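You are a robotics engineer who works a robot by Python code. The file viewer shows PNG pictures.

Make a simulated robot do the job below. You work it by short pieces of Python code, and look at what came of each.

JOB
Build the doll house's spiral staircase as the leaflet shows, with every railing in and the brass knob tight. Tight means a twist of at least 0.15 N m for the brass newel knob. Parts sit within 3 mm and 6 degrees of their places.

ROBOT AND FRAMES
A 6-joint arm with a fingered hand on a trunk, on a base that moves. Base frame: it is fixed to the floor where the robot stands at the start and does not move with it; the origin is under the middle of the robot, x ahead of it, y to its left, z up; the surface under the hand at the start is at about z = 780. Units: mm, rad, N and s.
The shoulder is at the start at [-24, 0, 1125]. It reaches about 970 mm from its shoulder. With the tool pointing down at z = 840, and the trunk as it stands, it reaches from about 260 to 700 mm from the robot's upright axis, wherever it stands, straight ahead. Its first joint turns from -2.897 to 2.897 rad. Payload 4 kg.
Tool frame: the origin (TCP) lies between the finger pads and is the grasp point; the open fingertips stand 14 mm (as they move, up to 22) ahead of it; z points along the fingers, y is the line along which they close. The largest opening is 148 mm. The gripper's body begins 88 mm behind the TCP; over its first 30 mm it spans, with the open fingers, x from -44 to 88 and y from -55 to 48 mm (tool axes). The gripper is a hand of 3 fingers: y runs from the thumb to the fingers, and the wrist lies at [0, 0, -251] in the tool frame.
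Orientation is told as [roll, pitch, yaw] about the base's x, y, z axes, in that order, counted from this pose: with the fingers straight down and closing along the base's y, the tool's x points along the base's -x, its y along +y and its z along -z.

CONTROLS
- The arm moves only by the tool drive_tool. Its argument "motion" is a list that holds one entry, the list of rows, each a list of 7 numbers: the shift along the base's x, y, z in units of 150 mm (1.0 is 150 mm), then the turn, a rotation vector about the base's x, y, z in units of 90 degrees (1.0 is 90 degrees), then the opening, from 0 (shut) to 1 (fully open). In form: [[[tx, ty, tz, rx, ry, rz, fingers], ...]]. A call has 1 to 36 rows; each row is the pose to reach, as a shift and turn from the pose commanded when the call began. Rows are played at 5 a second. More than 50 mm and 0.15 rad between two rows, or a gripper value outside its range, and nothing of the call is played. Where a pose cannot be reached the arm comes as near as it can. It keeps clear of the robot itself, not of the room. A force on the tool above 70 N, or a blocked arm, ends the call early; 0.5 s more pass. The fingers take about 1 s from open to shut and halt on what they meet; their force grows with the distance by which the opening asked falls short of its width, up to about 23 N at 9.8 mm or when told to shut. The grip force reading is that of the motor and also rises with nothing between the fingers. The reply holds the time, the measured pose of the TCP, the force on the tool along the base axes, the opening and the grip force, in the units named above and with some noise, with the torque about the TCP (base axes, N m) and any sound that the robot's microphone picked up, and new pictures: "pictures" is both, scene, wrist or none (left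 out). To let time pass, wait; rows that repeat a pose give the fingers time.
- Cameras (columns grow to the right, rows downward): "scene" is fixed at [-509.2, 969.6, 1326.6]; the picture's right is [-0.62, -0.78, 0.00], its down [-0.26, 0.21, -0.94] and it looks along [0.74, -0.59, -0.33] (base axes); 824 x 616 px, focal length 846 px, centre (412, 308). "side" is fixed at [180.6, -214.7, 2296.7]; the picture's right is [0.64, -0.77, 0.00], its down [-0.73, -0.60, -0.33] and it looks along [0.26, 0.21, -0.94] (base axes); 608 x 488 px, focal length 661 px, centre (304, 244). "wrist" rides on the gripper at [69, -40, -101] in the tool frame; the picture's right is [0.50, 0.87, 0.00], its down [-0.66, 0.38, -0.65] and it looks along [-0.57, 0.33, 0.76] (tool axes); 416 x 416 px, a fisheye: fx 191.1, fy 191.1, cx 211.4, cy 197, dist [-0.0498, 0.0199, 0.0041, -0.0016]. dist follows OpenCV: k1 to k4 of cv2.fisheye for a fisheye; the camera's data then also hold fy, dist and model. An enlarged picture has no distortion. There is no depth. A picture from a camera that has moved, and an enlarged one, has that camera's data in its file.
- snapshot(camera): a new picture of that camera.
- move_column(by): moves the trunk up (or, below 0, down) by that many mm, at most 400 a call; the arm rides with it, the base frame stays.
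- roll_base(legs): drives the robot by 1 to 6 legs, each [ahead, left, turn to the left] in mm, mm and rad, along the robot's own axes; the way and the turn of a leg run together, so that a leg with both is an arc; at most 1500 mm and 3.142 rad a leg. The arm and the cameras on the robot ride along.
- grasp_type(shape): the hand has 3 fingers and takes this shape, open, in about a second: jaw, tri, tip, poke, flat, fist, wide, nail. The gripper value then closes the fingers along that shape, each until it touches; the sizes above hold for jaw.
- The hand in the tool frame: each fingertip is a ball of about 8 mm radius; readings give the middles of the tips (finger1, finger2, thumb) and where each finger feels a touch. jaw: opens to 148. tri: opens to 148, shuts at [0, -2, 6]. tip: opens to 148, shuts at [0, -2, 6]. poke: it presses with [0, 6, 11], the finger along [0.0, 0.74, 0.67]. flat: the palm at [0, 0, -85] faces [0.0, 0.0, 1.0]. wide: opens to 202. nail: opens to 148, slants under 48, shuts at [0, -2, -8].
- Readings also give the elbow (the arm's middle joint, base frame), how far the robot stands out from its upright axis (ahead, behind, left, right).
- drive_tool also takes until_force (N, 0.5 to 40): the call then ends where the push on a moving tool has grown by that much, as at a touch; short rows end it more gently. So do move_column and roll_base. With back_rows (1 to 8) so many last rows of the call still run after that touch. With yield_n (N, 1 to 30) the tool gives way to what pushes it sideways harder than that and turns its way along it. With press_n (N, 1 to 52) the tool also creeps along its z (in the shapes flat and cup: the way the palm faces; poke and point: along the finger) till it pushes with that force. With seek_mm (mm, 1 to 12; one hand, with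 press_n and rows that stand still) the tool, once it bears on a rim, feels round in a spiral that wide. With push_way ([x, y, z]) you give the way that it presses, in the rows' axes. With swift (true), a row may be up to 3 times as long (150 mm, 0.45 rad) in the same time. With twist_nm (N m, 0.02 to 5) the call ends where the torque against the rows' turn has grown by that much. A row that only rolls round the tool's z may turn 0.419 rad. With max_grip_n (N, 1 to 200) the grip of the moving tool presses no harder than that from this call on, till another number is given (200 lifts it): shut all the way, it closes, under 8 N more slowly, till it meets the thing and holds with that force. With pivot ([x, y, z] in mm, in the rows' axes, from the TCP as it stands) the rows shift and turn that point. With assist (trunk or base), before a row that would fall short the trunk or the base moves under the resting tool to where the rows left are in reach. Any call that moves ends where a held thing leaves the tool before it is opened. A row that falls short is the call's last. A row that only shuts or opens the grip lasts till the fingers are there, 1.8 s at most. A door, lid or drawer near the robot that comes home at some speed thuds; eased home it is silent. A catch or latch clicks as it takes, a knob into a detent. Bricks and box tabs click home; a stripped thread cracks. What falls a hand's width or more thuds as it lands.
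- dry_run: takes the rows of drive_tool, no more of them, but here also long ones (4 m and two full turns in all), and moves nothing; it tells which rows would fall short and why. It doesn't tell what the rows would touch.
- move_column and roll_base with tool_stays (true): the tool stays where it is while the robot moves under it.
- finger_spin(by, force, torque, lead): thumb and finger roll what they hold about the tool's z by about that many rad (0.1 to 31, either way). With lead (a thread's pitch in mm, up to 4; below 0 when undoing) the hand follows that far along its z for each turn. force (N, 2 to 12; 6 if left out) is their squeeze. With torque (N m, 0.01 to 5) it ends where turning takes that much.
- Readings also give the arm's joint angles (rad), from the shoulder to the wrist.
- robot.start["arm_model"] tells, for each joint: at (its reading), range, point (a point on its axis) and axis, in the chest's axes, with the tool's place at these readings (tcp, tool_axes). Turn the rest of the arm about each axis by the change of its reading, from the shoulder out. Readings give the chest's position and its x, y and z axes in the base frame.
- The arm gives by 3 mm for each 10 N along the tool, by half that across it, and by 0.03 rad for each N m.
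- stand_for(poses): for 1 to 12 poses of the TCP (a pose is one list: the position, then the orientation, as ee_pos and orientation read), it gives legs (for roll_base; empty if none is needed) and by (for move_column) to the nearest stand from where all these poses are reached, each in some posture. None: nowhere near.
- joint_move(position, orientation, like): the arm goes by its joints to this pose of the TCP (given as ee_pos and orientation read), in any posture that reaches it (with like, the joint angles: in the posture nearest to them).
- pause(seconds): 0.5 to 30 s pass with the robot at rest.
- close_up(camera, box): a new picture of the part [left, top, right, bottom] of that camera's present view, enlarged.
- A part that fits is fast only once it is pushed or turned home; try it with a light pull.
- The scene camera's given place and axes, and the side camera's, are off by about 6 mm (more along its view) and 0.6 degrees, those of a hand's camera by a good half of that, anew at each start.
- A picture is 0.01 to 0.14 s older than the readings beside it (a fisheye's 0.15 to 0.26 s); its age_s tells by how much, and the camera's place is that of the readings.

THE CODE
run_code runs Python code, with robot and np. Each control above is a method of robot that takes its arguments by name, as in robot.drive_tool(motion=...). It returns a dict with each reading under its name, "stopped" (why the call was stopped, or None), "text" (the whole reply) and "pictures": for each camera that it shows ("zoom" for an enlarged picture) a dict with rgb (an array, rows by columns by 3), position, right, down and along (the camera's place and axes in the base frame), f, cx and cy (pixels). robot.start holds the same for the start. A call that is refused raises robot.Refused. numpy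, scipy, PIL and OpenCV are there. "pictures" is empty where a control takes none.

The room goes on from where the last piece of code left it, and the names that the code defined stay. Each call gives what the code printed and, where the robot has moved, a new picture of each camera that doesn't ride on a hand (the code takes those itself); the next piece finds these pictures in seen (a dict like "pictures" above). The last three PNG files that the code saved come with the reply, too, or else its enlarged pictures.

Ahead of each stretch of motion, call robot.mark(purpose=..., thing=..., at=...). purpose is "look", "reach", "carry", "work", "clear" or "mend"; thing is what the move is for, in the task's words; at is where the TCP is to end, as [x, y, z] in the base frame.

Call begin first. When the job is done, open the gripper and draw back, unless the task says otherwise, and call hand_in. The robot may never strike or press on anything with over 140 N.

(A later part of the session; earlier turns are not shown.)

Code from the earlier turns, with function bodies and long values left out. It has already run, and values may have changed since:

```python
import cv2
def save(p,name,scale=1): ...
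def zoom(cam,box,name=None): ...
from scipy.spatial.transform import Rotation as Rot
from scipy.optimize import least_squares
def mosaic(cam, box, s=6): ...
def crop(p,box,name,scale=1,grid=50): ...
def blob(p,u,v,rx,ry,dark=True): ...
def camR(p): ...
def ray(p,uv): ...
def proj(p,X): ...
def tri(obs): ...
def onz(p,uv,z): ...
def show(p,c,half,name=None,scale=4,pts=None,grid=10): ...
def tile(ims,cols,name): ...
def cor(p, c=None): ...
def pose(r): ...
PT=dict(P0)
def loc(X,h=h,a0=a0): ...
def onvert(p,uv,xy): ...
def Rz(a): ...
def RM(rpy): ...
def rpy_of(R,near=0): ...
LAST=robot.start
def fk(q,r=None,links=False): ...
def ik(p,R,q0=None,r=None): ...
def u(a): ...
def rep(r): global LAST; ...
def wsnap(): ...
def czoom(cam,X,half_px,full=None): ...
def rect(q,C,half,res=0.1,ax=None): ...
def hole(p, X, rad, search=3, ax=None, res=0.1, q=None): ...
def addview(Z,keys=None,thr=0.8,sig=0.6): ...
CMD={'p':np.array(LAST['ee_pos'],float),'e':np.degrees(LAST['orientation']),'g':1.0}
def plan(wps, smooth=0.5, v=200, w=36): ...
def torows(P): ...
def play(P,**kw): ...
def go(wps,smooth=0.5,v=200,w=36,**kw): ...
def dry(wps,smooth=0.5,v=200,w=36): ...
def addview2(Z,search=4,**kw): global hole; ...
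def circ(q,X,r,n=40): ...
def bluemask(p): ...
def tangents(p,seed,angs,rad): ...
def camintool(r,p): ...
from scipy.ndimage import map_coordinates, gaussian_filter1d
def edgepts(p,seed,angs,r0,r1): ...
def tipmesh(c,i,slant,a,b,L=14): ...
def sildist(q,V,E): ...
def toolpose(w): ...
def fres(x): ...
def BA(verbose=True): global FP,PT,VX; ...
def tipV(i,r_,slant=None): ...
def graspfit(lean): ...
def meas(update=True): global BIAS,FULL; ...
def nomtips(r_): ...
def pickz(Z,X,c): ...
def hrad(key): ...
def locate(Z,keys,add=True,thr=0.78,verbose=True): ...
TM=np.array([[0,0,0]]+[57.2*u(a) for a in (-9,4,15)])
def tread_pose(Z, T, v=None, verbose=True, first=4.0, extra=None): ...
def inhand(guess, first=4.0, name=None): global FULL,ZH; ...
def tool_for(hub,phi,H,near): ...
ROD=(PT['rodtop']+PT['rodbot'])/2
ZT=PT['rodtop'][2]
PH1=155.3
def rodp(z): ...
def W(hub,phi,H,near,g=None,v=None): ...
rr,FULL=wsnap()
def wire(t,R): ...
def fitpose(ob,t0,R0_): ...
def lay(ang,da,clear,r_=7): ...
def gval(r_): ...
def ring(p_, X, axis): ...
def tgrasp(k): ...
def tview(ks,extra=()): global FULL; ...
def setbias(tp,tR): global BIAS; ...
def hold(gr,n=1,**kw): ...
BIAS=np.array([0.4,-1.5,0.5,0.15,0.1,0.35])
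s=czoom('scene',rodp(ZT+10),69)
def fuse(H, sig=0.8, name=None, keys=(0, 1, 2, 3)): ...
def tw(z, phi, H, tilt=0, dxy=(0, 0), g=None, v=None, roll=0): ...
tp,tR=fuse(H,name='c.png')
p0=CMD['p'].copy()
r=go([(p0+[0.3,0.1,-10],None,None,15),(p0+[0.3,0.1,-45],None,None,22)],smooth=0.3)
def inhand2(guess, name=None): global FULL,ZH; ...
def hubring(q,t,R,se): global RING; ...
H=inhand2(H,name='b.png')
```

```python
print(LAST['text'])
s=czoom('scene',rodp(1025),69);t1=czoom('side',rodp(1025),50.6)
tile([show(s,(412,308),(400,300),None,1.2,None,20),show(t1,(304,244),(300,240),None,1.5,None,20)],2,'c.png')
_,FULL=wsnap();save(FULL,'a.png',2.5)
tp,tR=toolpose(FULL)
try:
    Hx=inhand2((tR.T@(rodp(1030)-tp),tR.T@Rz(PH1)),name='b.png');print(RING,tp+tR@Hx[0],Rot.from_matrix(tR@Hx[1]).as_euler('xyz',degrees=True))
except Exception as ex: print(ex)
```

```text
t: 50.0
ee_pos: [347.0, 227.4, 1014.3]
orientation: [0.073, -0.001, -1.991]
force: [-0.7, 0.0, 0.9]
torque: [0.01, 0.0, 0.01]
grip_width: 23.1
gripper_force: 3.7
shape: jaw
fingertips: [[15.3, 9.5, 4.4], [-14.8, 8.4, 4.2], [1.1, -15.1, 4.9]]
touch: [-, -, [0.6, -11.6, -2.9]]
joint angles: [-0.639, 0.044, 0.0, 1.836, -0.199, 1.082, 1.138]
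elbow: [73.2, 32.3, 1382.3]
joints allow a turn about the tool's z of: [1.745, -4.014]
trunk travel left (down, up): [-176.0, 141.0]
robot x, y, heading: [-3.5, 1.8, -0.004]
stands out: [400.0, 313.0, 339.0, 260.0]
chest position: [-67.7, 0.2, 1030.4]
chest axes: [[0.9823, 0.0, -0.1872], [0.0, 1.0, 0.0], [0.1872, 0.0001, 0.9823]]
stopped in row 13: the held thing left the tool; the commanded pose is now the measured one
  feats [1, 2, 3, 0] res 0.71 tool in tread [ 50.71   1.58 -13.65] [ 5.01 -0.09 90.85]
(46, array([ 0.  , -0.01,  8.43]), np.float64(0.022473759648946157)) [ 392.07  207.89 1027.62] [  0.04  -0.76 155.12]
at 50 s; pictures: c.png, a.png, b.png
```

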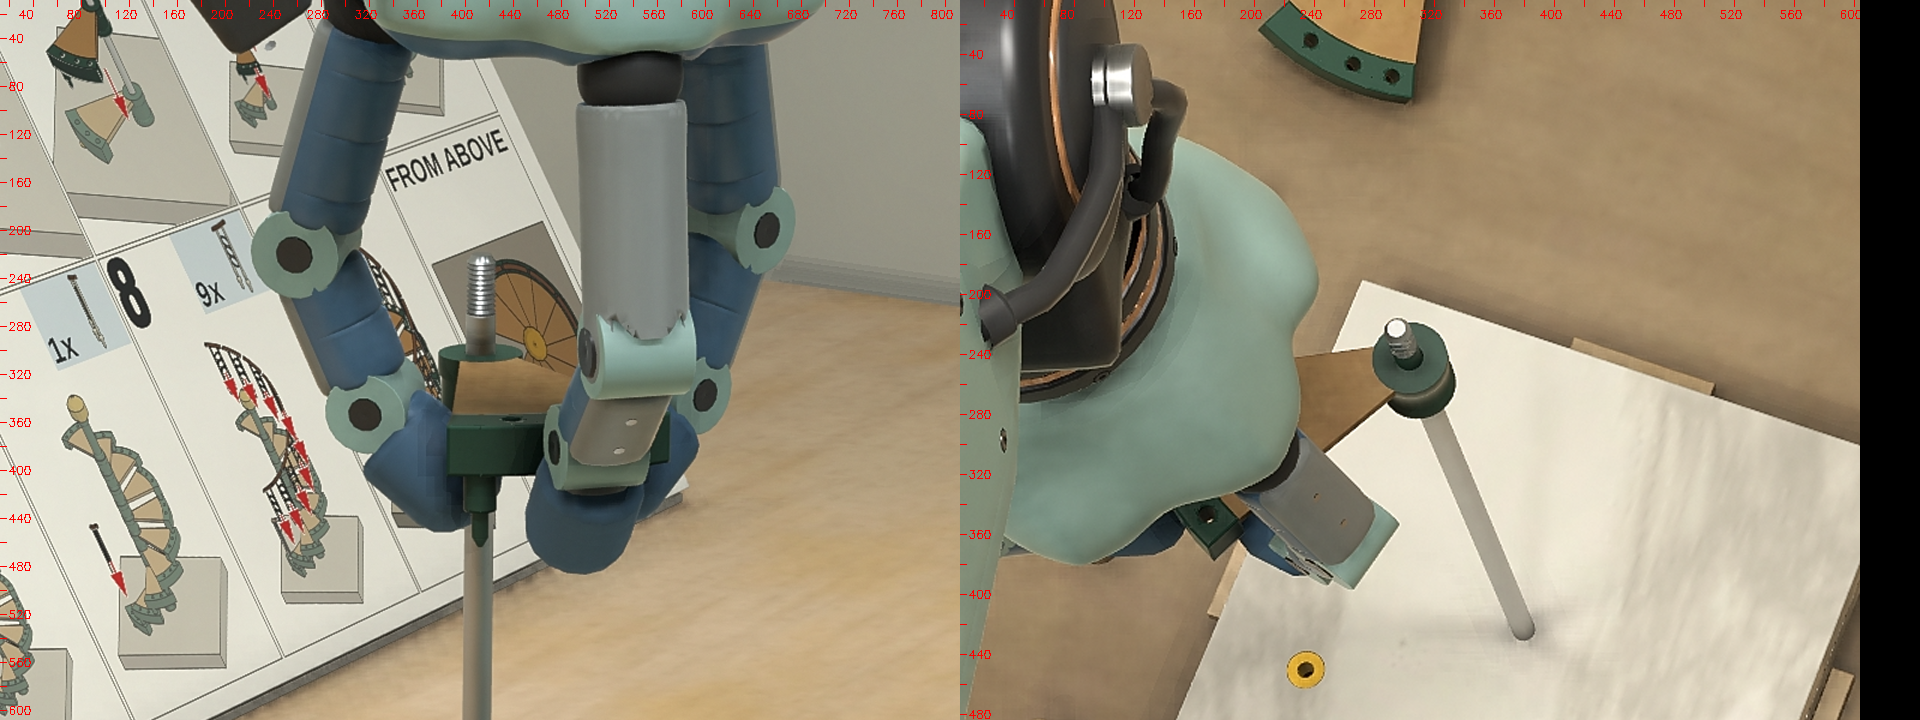

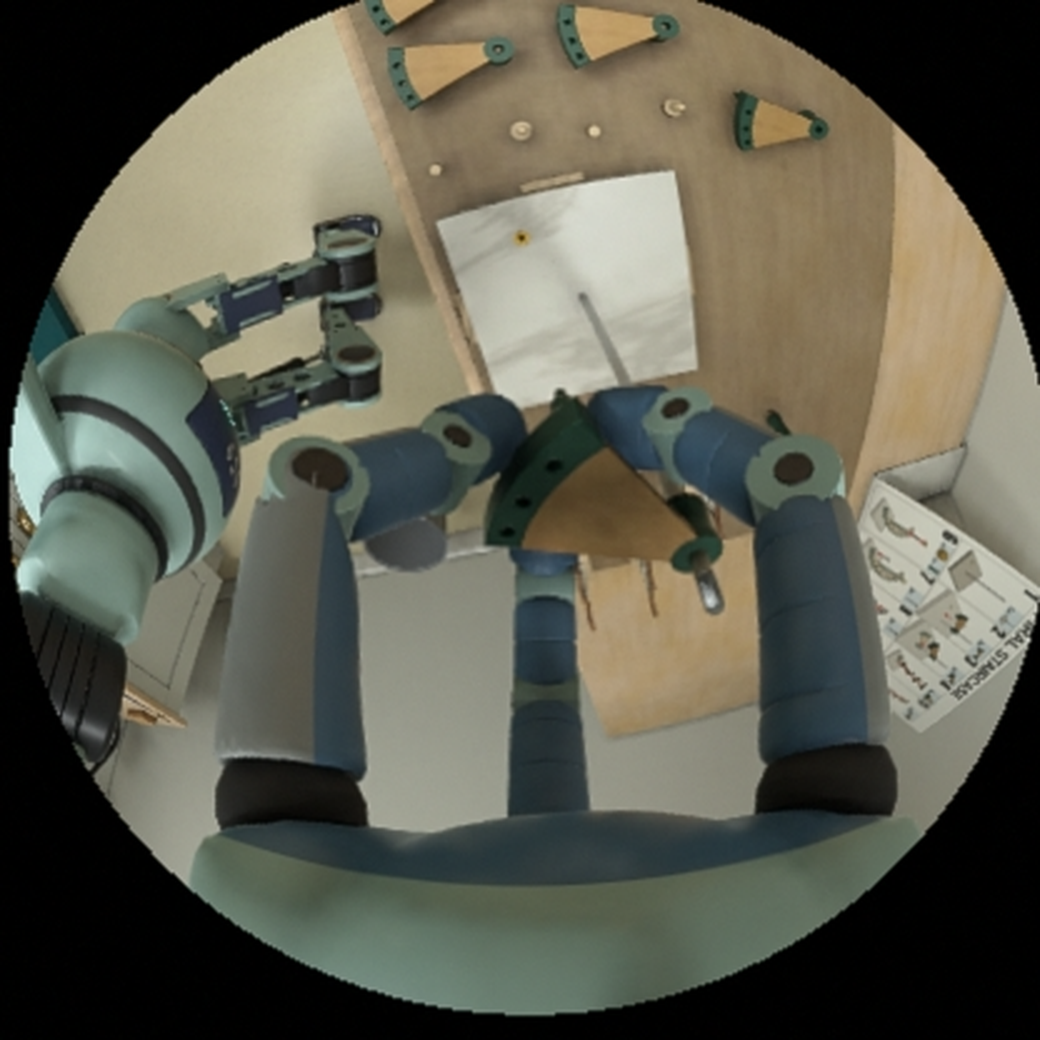

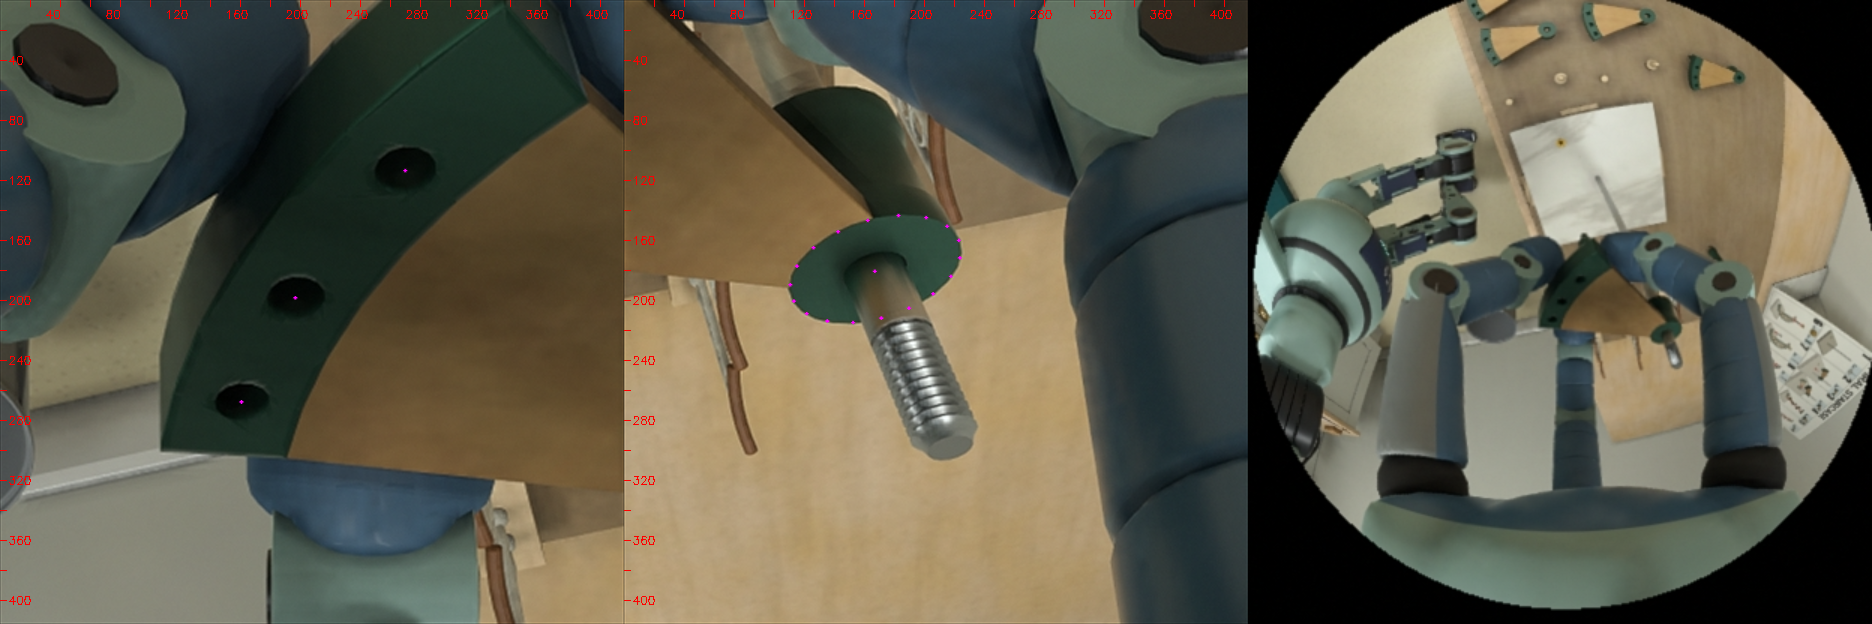

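```python
H=Hx;p0=CMD['p'].copy()
CMD['g']=gval(20)
r=go([(p0+[0,0,-20],None,None,25)],smooth=0.3);print(r['fingertips'],r.get('touch'))
def onrod(H,name=None,zs=(0,-5,5,-10,10,15,20)):
    tp,tR=toolpose(wsnap()[1])
    for dz in zs:
        try:
            import io,contextlib
            buf=io.StringIO()
            with contextlib.redirect_stdout(buf): Hx=inhand2((H[0]+tR.T@[0,0,dz],H[1]),name=name)
            if '[1, 2, 3, 0]' in buf.getvalue() and float(buf.getvalue().split('res')[1].split()[0])<2: 
                print(buf.getvalue().rstrip());print('  tread at',tp+tR@Hx[0]-np.r_[ROD[:2],0],Rot.from_matrix(tR@Hx[1]).as_euler('xyz',degrees=True));return Hx
        except ValueError: pass
    print('tread not found');return None
Hx=onrod(H,'b.png')
s=czoom('scene',rodp(1010),69);show(s,(412,308),(412,308),'c.png',1.3,None,20);
```

```text
t 51.5 stop None p [346.4 228.9 995.5] rpy [   4.18   -0.06 -114.08] F [-0.1, -0.2, 0.0] T [0.0, 0.01, 0.01] w 23.4 gf 0.1
  err [-0.6  1.5  1.2] [-0.  0. -0.] q [-0.635, 0.063, 0.0, 1.869, -0.204, 1.03, 1.145]
[[17.3, 10.2, 6.3], [-17.2, 10.3, 5.7], [0.2, -20.4, 5.6]] None
  feats [1, 2, 3, 0] res 0.39 tool in tread [ 50.49   0.68 -10.42] [ 5.55 -0.14 90.35]
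  tread at [   0.29   -0.38 1005.38] [ -0.11  -1.37 155.66]
at 51 s; pictures: scene, side, b.png, c.png
```

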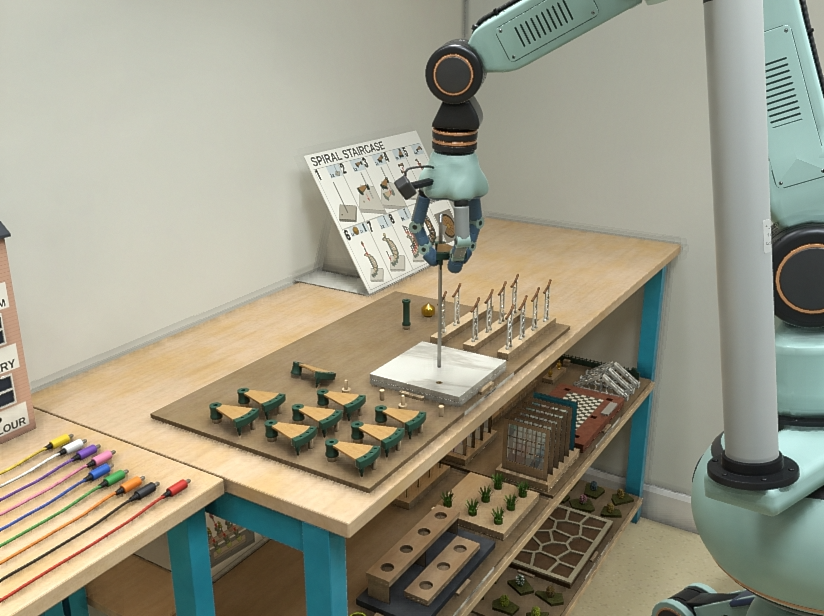

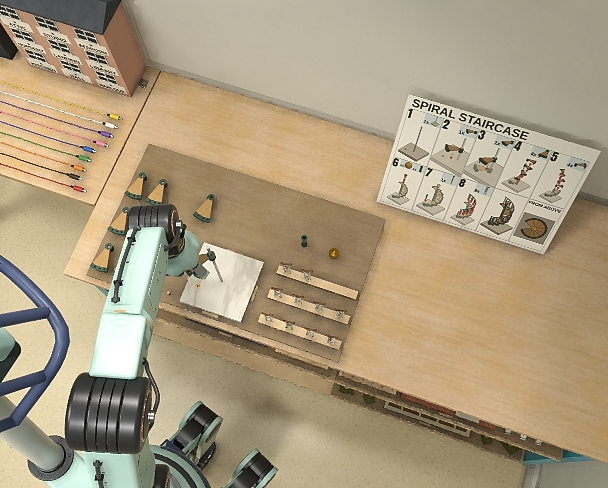

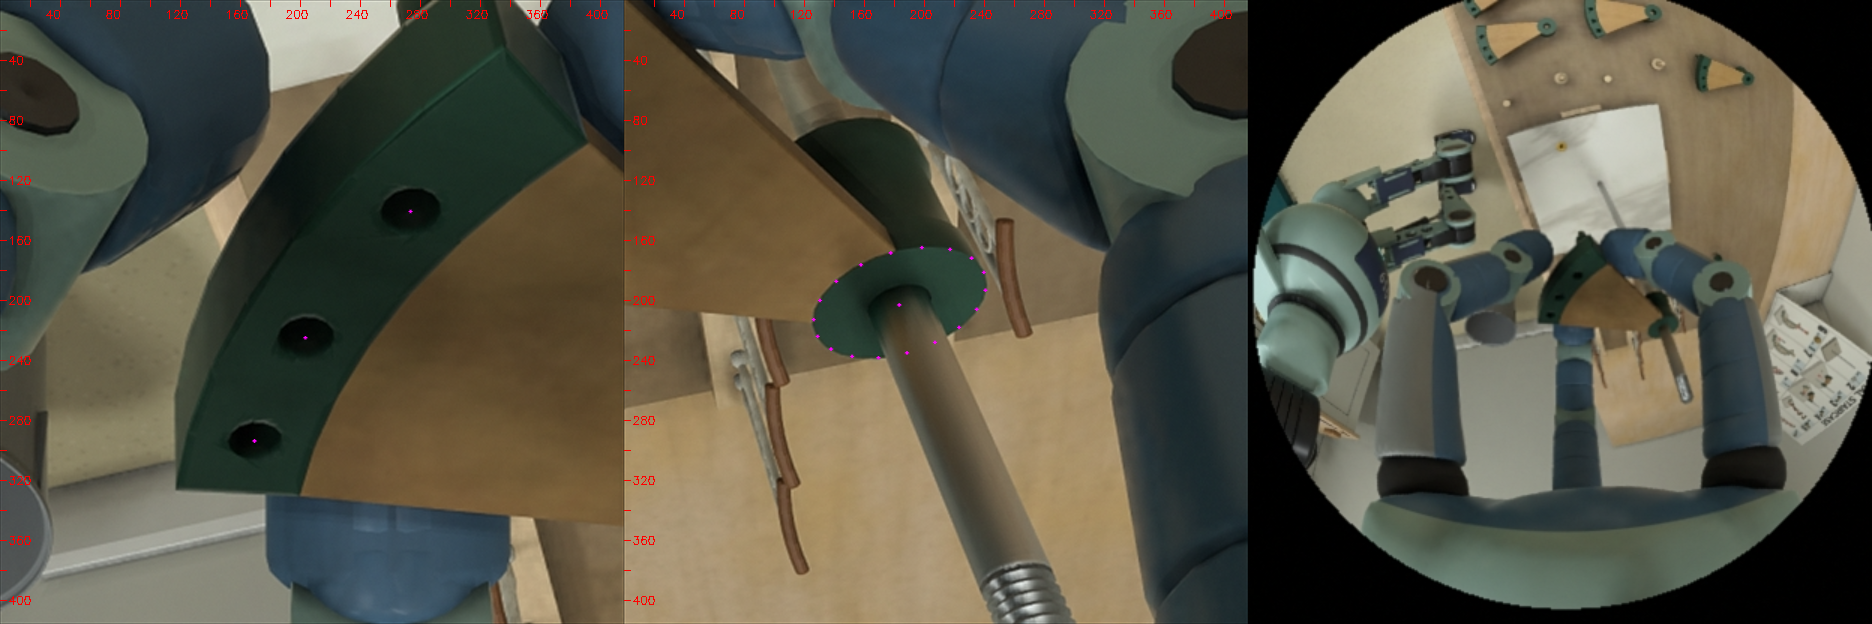

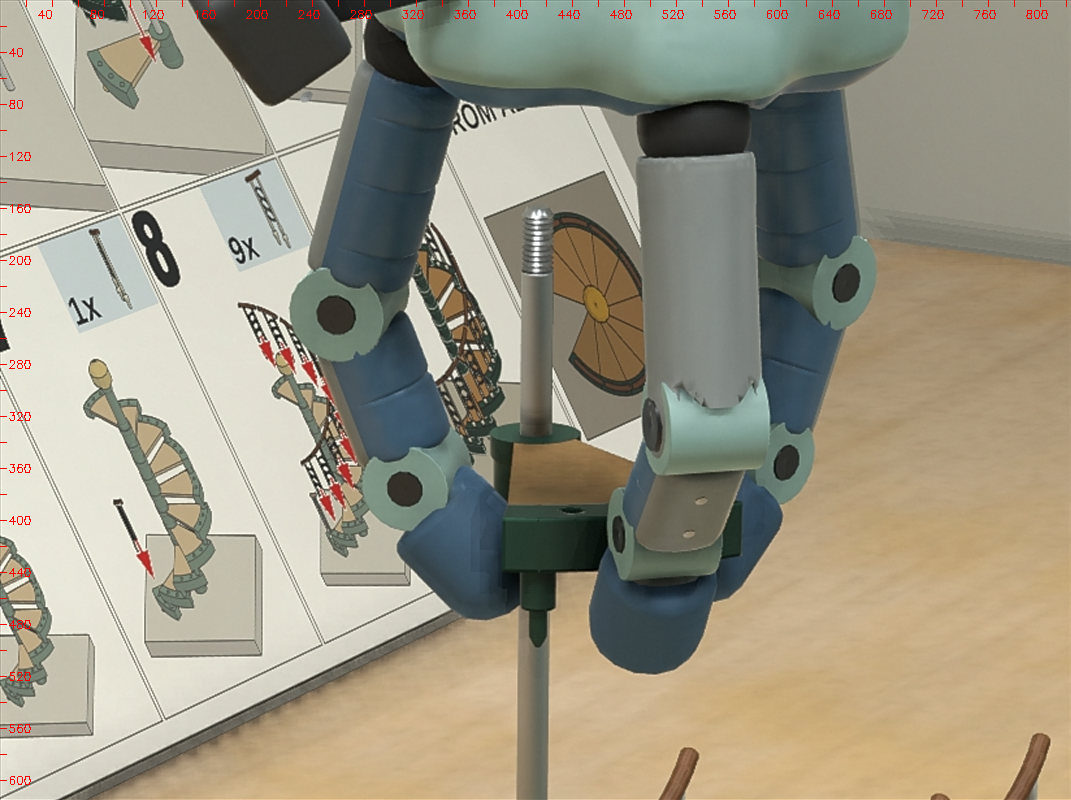

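```python
H=Hx
def bias_from_rod(H,phi_meas=None):
    # with the hub on the rod, the wrist camera's view of the hub fixes the hand's x and y
    global BIAS
    tp,tR=toolpose(FULL);pe,Re=pose(LAST);hub=tp+tR@H[0];Rh=tR@H[1]
    d=(hub-9*Rh[:,2]-ROD)*[1,1,0];tp=tp-d;tp[2]=(tp[2]+pe[2])/2
    setbias(tp,tR);print('  bias',BIAS);return tp,tR
bias_from_rod(H)
FL=5.5;FC=50.3
def fork(z,phi,lean=FL,c=FC,y=0,g=None,v=None,yoff=-270):
    w=(rodp(z)+c*u(phi)+y*u(phi+90)-BIAS[:3],np.array([lean,0,phi+yoff])-BIAS[3:],g)
    return w if v is None else w+(v,)
r=go([fork(975,PH1,v=60),fork(850,PH1,v=90),fork(832,PH1,v=45)],smooth=0.5)
Hx=onrod(H,'b.png')
s=czoom('scene',rodp(825)+30*u(150),69);show(s,(412,308),(412,308),'c.png',1.6,None,20);
```

```text
bias [-0.22  1.36  1.54  0.    0.04  0.09]
t 54.5 stop stopped in row 11: the force on the tool passed its limit at 78 N (the readings are from after the stop); the commanded pose is now the measured one p [352.6 233.7 903. ] rpy [   5.21    0.74 -114.65] F [-0.6, -0.6, 5.6] T [-0.02, 0.04, 0.01] w 23.6 gf 0.0
t: 54.5
ee_pos: [352.6, 233.7, 903.0]
orientation: [0.091, 0.013, -2.001]
force: [-0.6, -0.6, 5.6]
torque: [-0.02, 0.04, 0.01]
grip_width: 23.6
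gripper_force: 0.0
shape: jaw
fingertips: [[17.3, 10.2, 6.3], [-17.2, 10.3, 5.7], [0.2, -20.4, 5.6]]
joint angles: [-0.62, 0.194, 0.0, 1.984, -0.262, 0.768, 1.223]
elbow: [116.3, 60.4, 1363.1]
joints allow a turn about the tool's z of: [1.745, -4.189]
trun
tread not found
at 54 s; hardest force stop 78 N; pictures: scene, side, c.png
```

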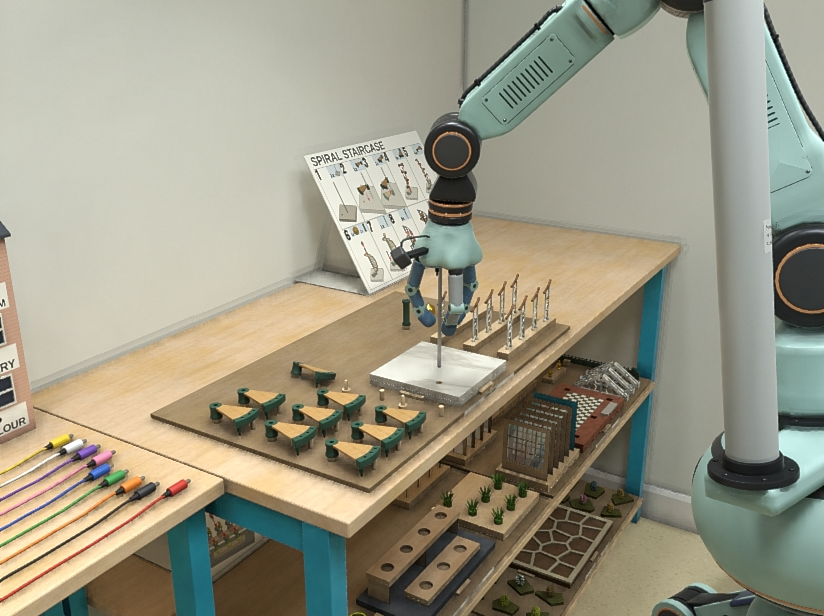

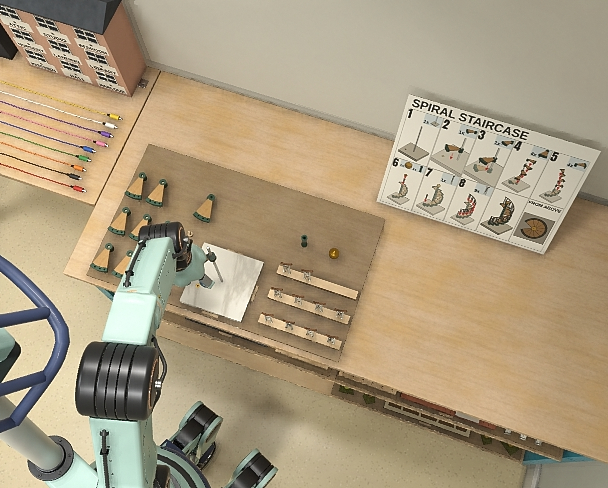

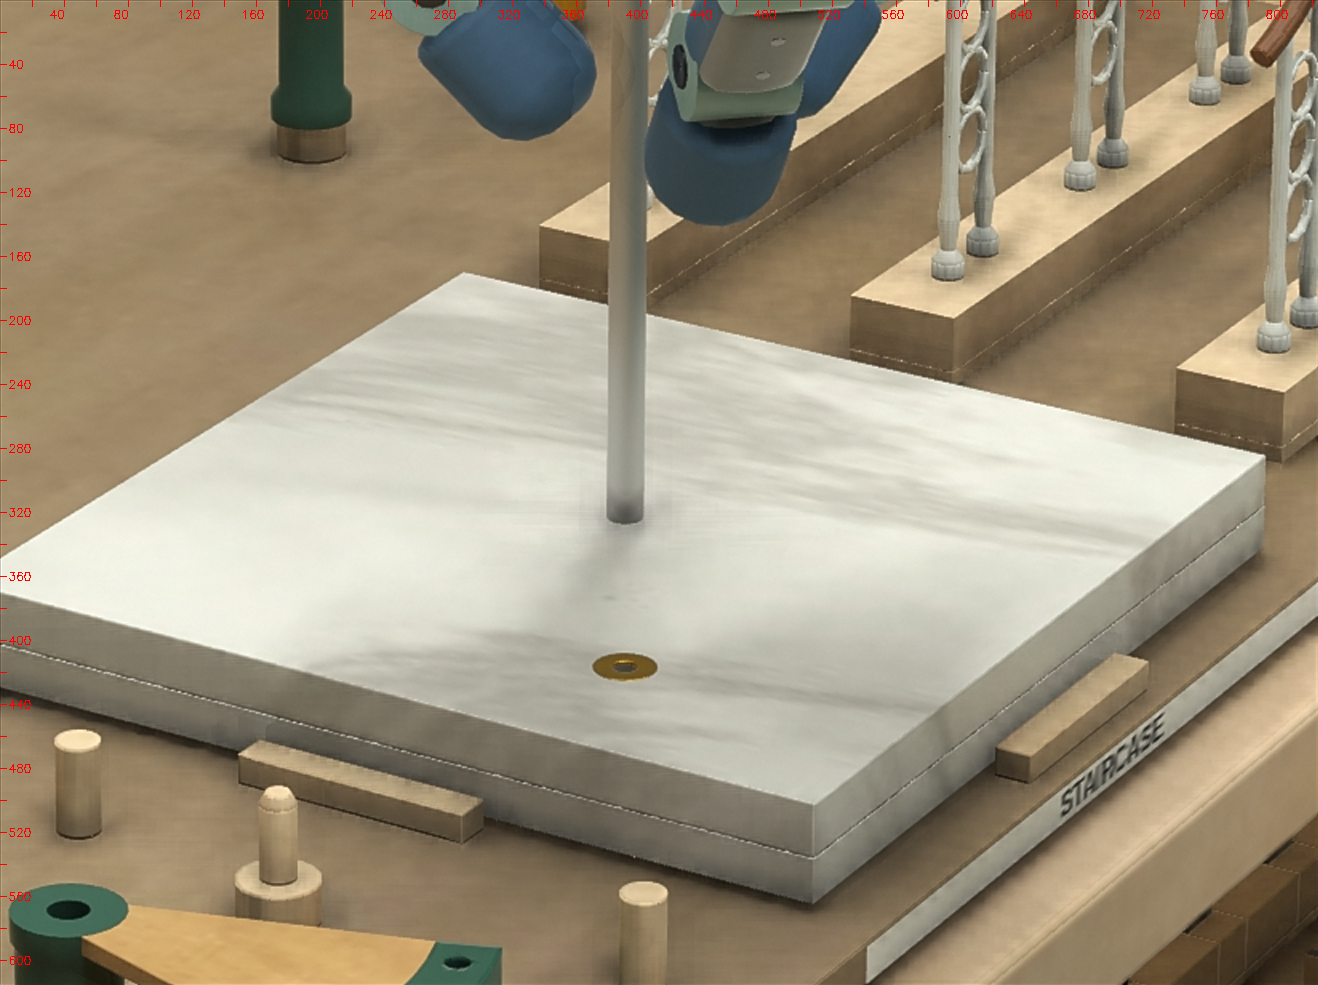

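```python
print(LAST['text'])
s=czoom('scene',rodp(985),69);t1=czoom('side',rodp(985),50.6)
tile([show(s,(412,308),(400,300),None,1.2,[proj(cor(s),PT['rodtop'])],20),show(t1,(304,244),(300,240),None,1.5,[proj(cor(t1),PT[k]) for k in('rodtop','rodbot','bush')],20)],2,'c.png')
_,FULL=wsnap();save(FULL,'a.png',2.5)
s2=czoom('scene',PT['bush'],69);tile([show(s2,proj(cor(s2),PT[k]),40,None,6,[proj(cor(s2),PT[k])]) for k in ['rodbot','bush']]+[show(t1,proj(cor(t1),PT['rodtop']),40,None,6,[proj(cor(t1),PT['rodtop'])])],3,'b.png')
```

```text
t: 54.5
ee_pos: [352.6, 233.7, 903.0]
orientation: [0.091, 0.013, -2.001]
force: [-0.6, -0.6, 5.6]
torque: [-0.02, 0.04, 0.01]
grip_width: 23.6
gripper_force: 0.0
shape: jaw
fingertips: [[17.3, 10.2, 6.3], [-17.2, 10.3, 5.7], [0.2, -20.4, 5.6]]
joint angles: [-0.62, 0.194, 0.0, 1.984, -0.262, 0.768, 1.223]
elbow: [116.3, 60.4, 1363.1]
joints allow a turn about the tool's z of: [1.745, -4.189]
trunk travel left (down, up): [-176.0, 141.0]
robot x, y, heading: [-3.5, 1.8, -0.004]
stands out: [404.0, 313.0, 345.0, 260.0]
chest position: [-68.4, 0.2, 1031.3]
chest axes: [[0.9824, 0.0, -0.187], [0.0, 1.0, 0.0001], [0.187, -0.0001, 0.9824]]
stops so far: 1, the hardest at 78 N
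stopped in row 11: the force on the tool passed its limit at 78 N (the readings are from after the stop); the commanded pose is now the measured one
at 54 s; pictures: c.png, a.png, b.png
```

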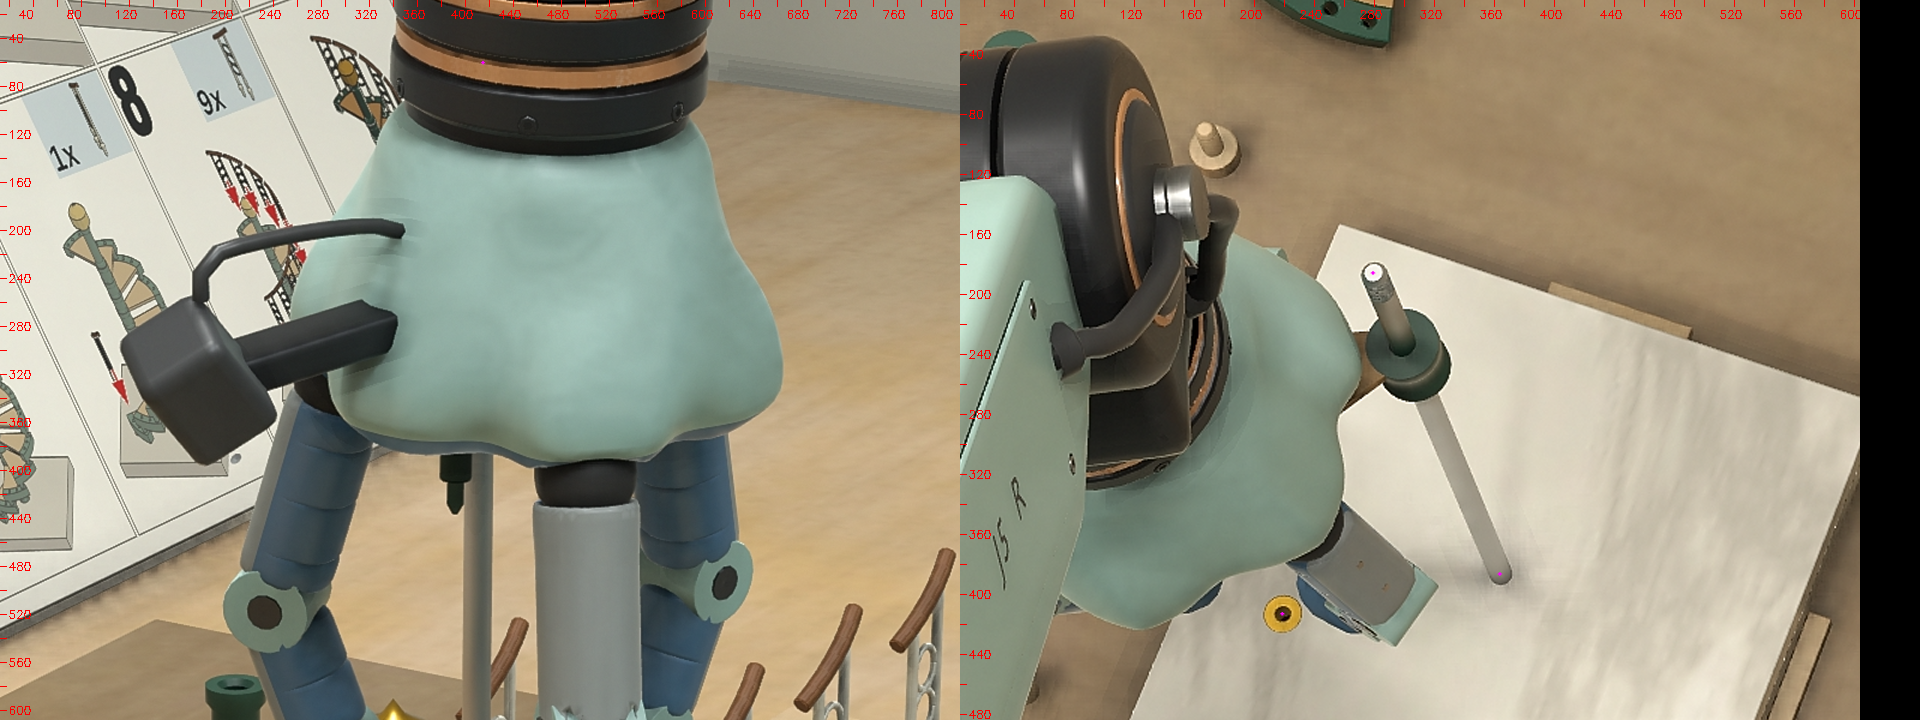

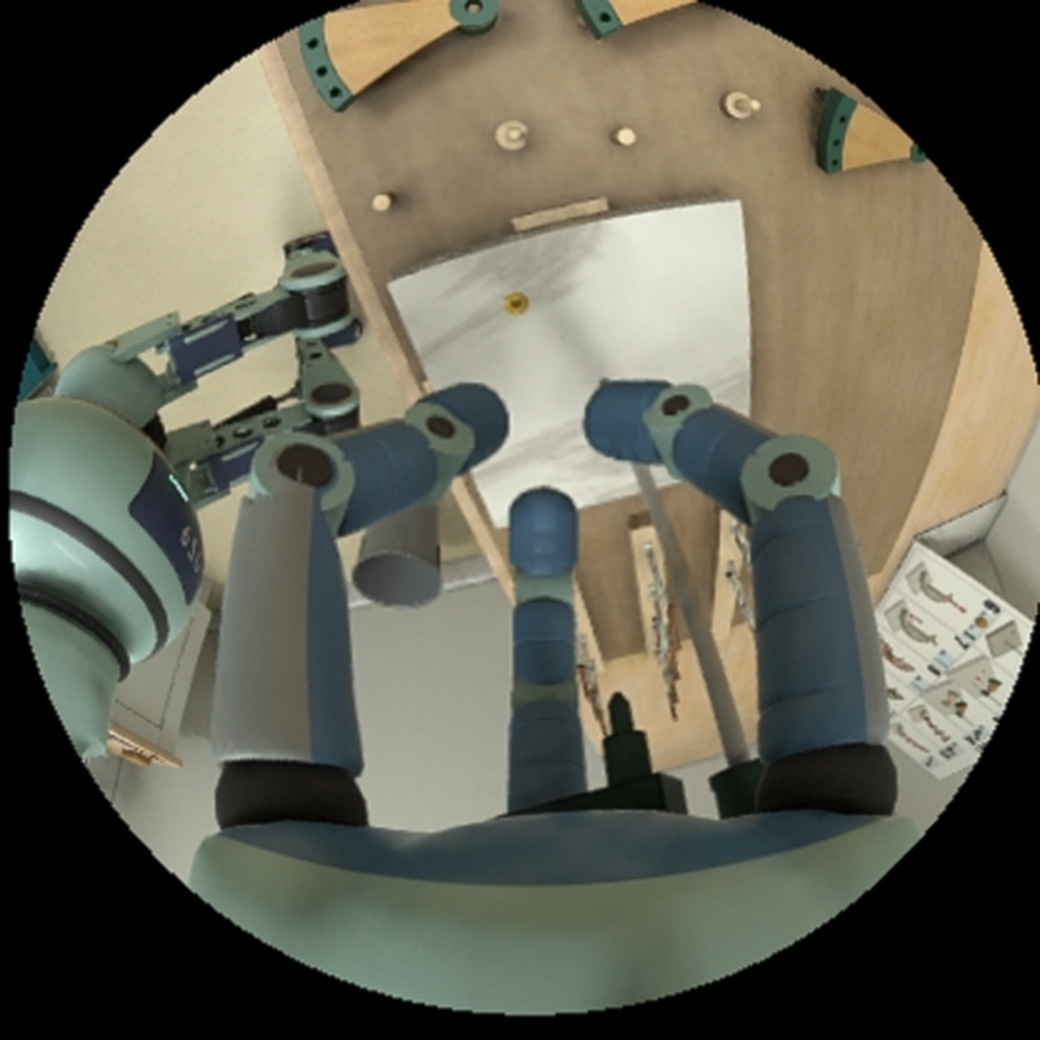

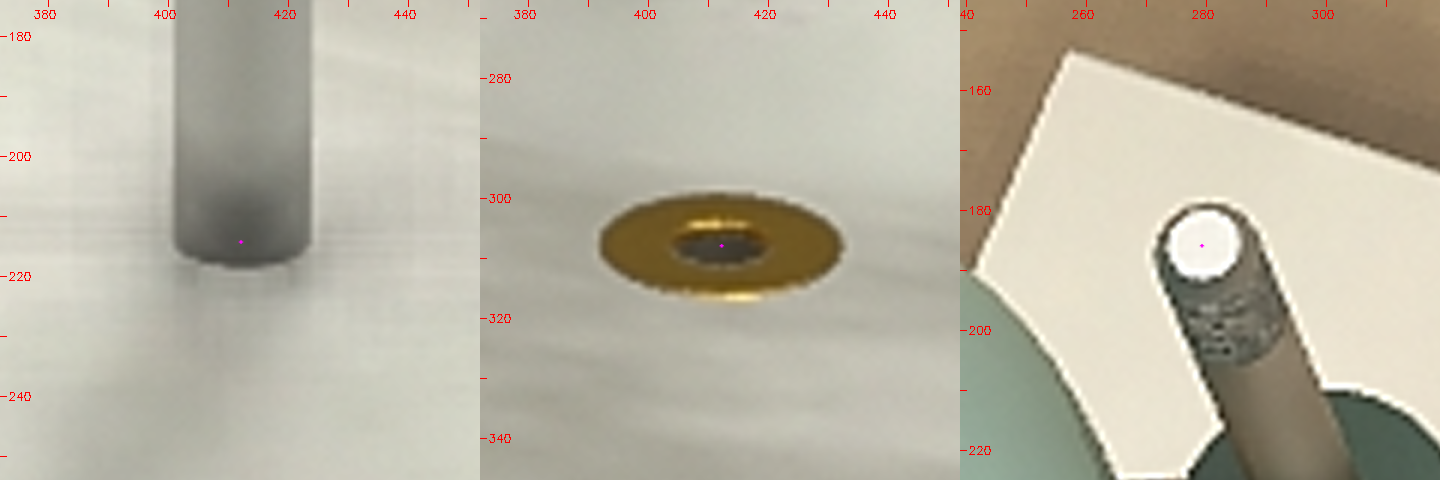

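```python
zs=np.arange(970,1010,0.25);zz=zs[np.argmin(np.linalg.norm(proj(cor(t1),np.array([rodp(z) for z in zs]))-[298.8,234.5],axis=1))];print('hub top',zz)
o,d=ray(cor(s),(396,437));ts=np.arange(1000,1400,0.1);X=o+ts[:,None]*d;k=np.argmin(np.abs(np.linalg.norm((X-ROD)[:1500,:2],axis=1)-57.2));print('pin',X[k],np.degrees(np.arctan2(*(X[k]-ROD)[1::-1]))+15)
BIAS=np.array([0,0,0,0,0,0.])
robot.mark(purpose='mend',thing='first tread',at=[float(v) for v in fork(zz-8,PH1)[0]])
r=go([fork(925,PH1-3,v=40),fork(zz-25,PH1-1,v=50),fork(zz-9,PH1,v=14)],smooth=0.4)
Hx=onrod(H,'b.png')
s=czoom('scene',rodp(990),69);show(s,(412,308),(412,308),'c.png',1.3,None,20);
```

```text
hub top 995.75
pin [328.81 266.71 979.57] 152.86767705070258
t 57.9 stop None p [346.4 229.8 988.2] rpy [   5.67    0.11 -114.48] F [-0.2, -0.8, -1.1] T [-0.01, -0.01, -0.02] w 23.6 gf 0.1
  err [-0.98  0.22  1.45] [0.17 0.11 0.22] q [-0.648, 0.065, 0.0, 1.894, -0.236, 0.995, 1.19]
  feats [1, 2, 3, 0] res 0.43 tool in tread [ 51.49   0.29 -10.78] [ 6.54  0.56 90.18]
  tread at [  1.24   0.97 997.33] [  0.5   -1.03 155.34]
at 58 s; pictures: scene, side, b.png, c.png
```

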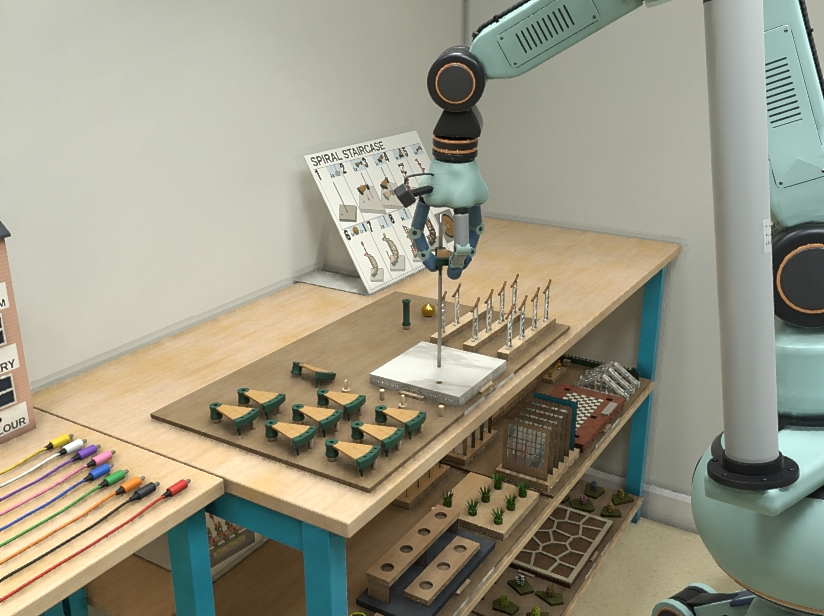

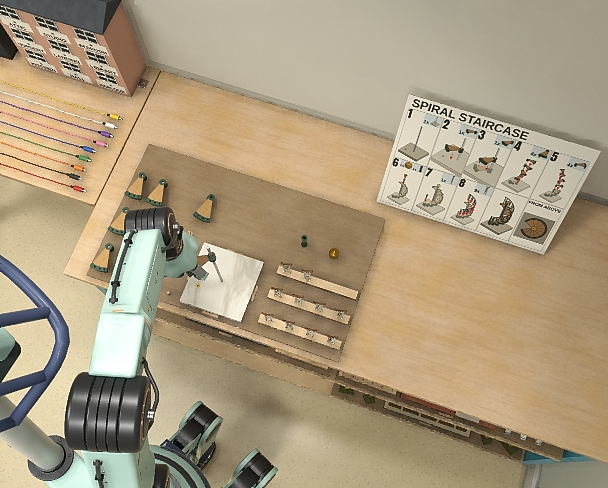

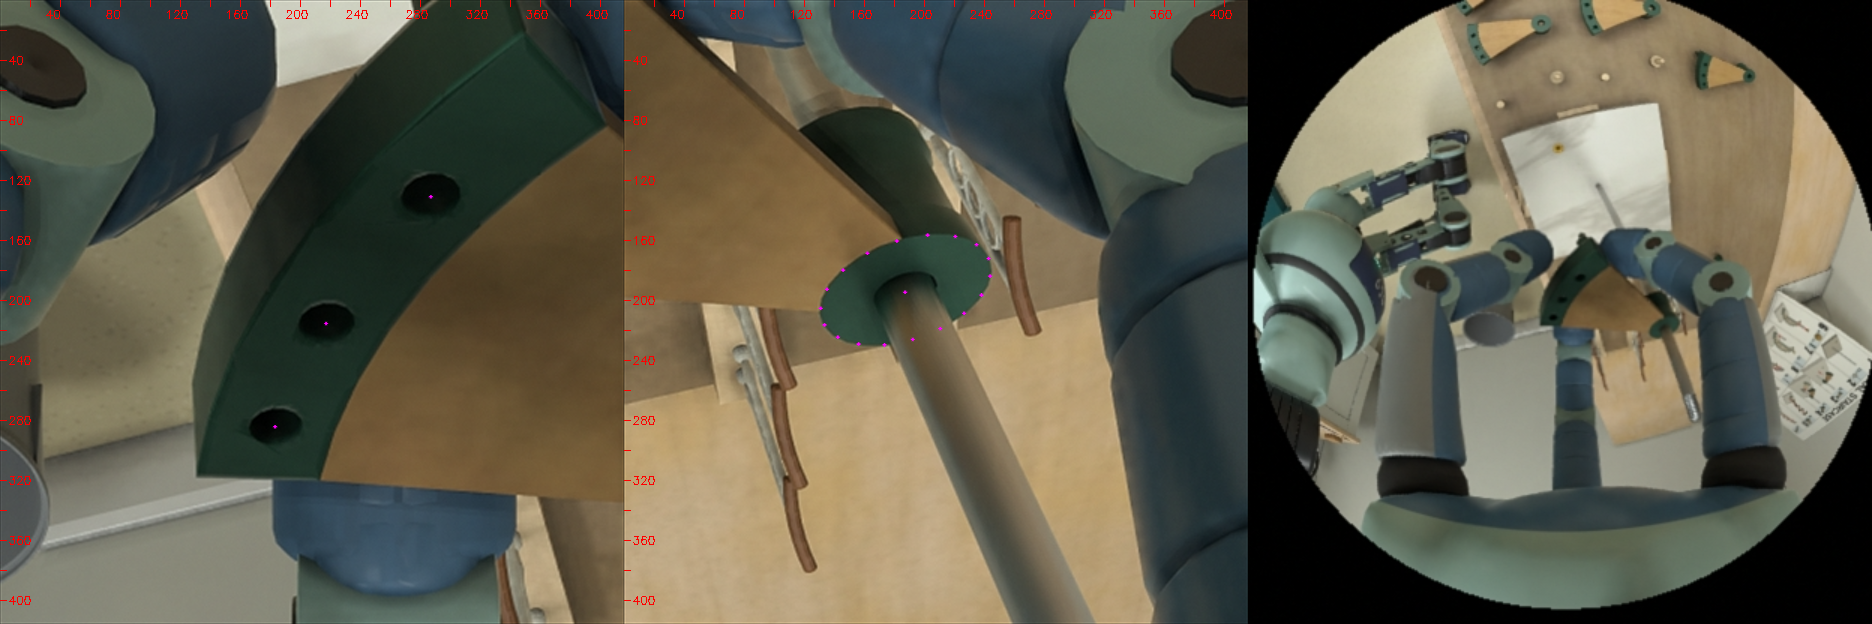

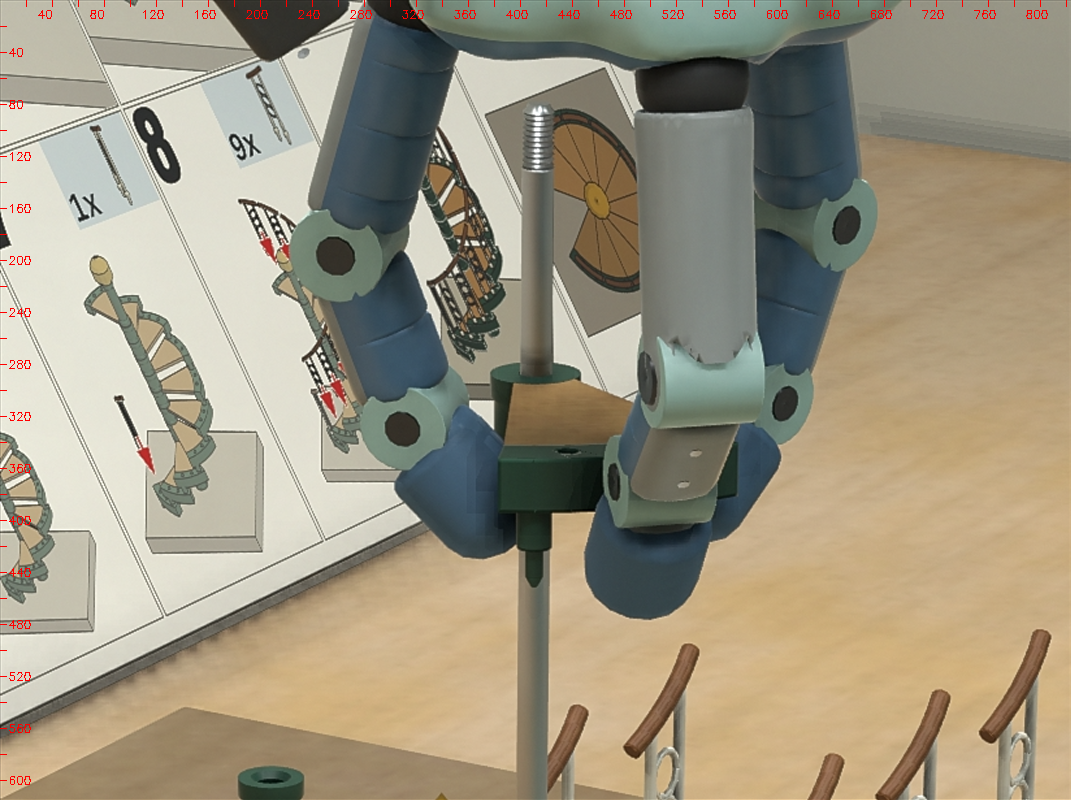

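```python
H=Hx;bias_from_rod(H)
robot.mark(purpose='carry',thing='first tread',at=[float(v) for v in fork(826,PH1)[0]])
p0=CMD['p'].copy()
r=go([(p0+[0,0,-55],None,None,22)],smooth=0.6,until_force=4)
Hx=onrod(H,'b.png',zs=(0,-5,5,10,20,30,40,50))
```

```text
bias [-1.25  0.2   1.09  0.    0.06  0.22]
t 61.3 stop None p [346.7 229.3 932.7] rpy [   5.67    0.11 -114.59] F [0.5, 0.1, -0.5] T [0.01, 0.02, -0.02] w 23.0 gf 0.1
  err [-0.68 -0.28  0.95] [0.17 0.11 0.11] q [-0.632, 0.138, 0.0, 1.97, -0.26, 0.848, 1.218]
  feats [1, 2, 3, 0] res 0.27 tool in tread [ 52.68   1.07 -49.32] [ 4.3   0.59 91.8 ]
  tread at [  0.5    0.23 982.39] [  0.29   1.35 153.6 ]
at 61 s; pictures: scene, side, b.png
```

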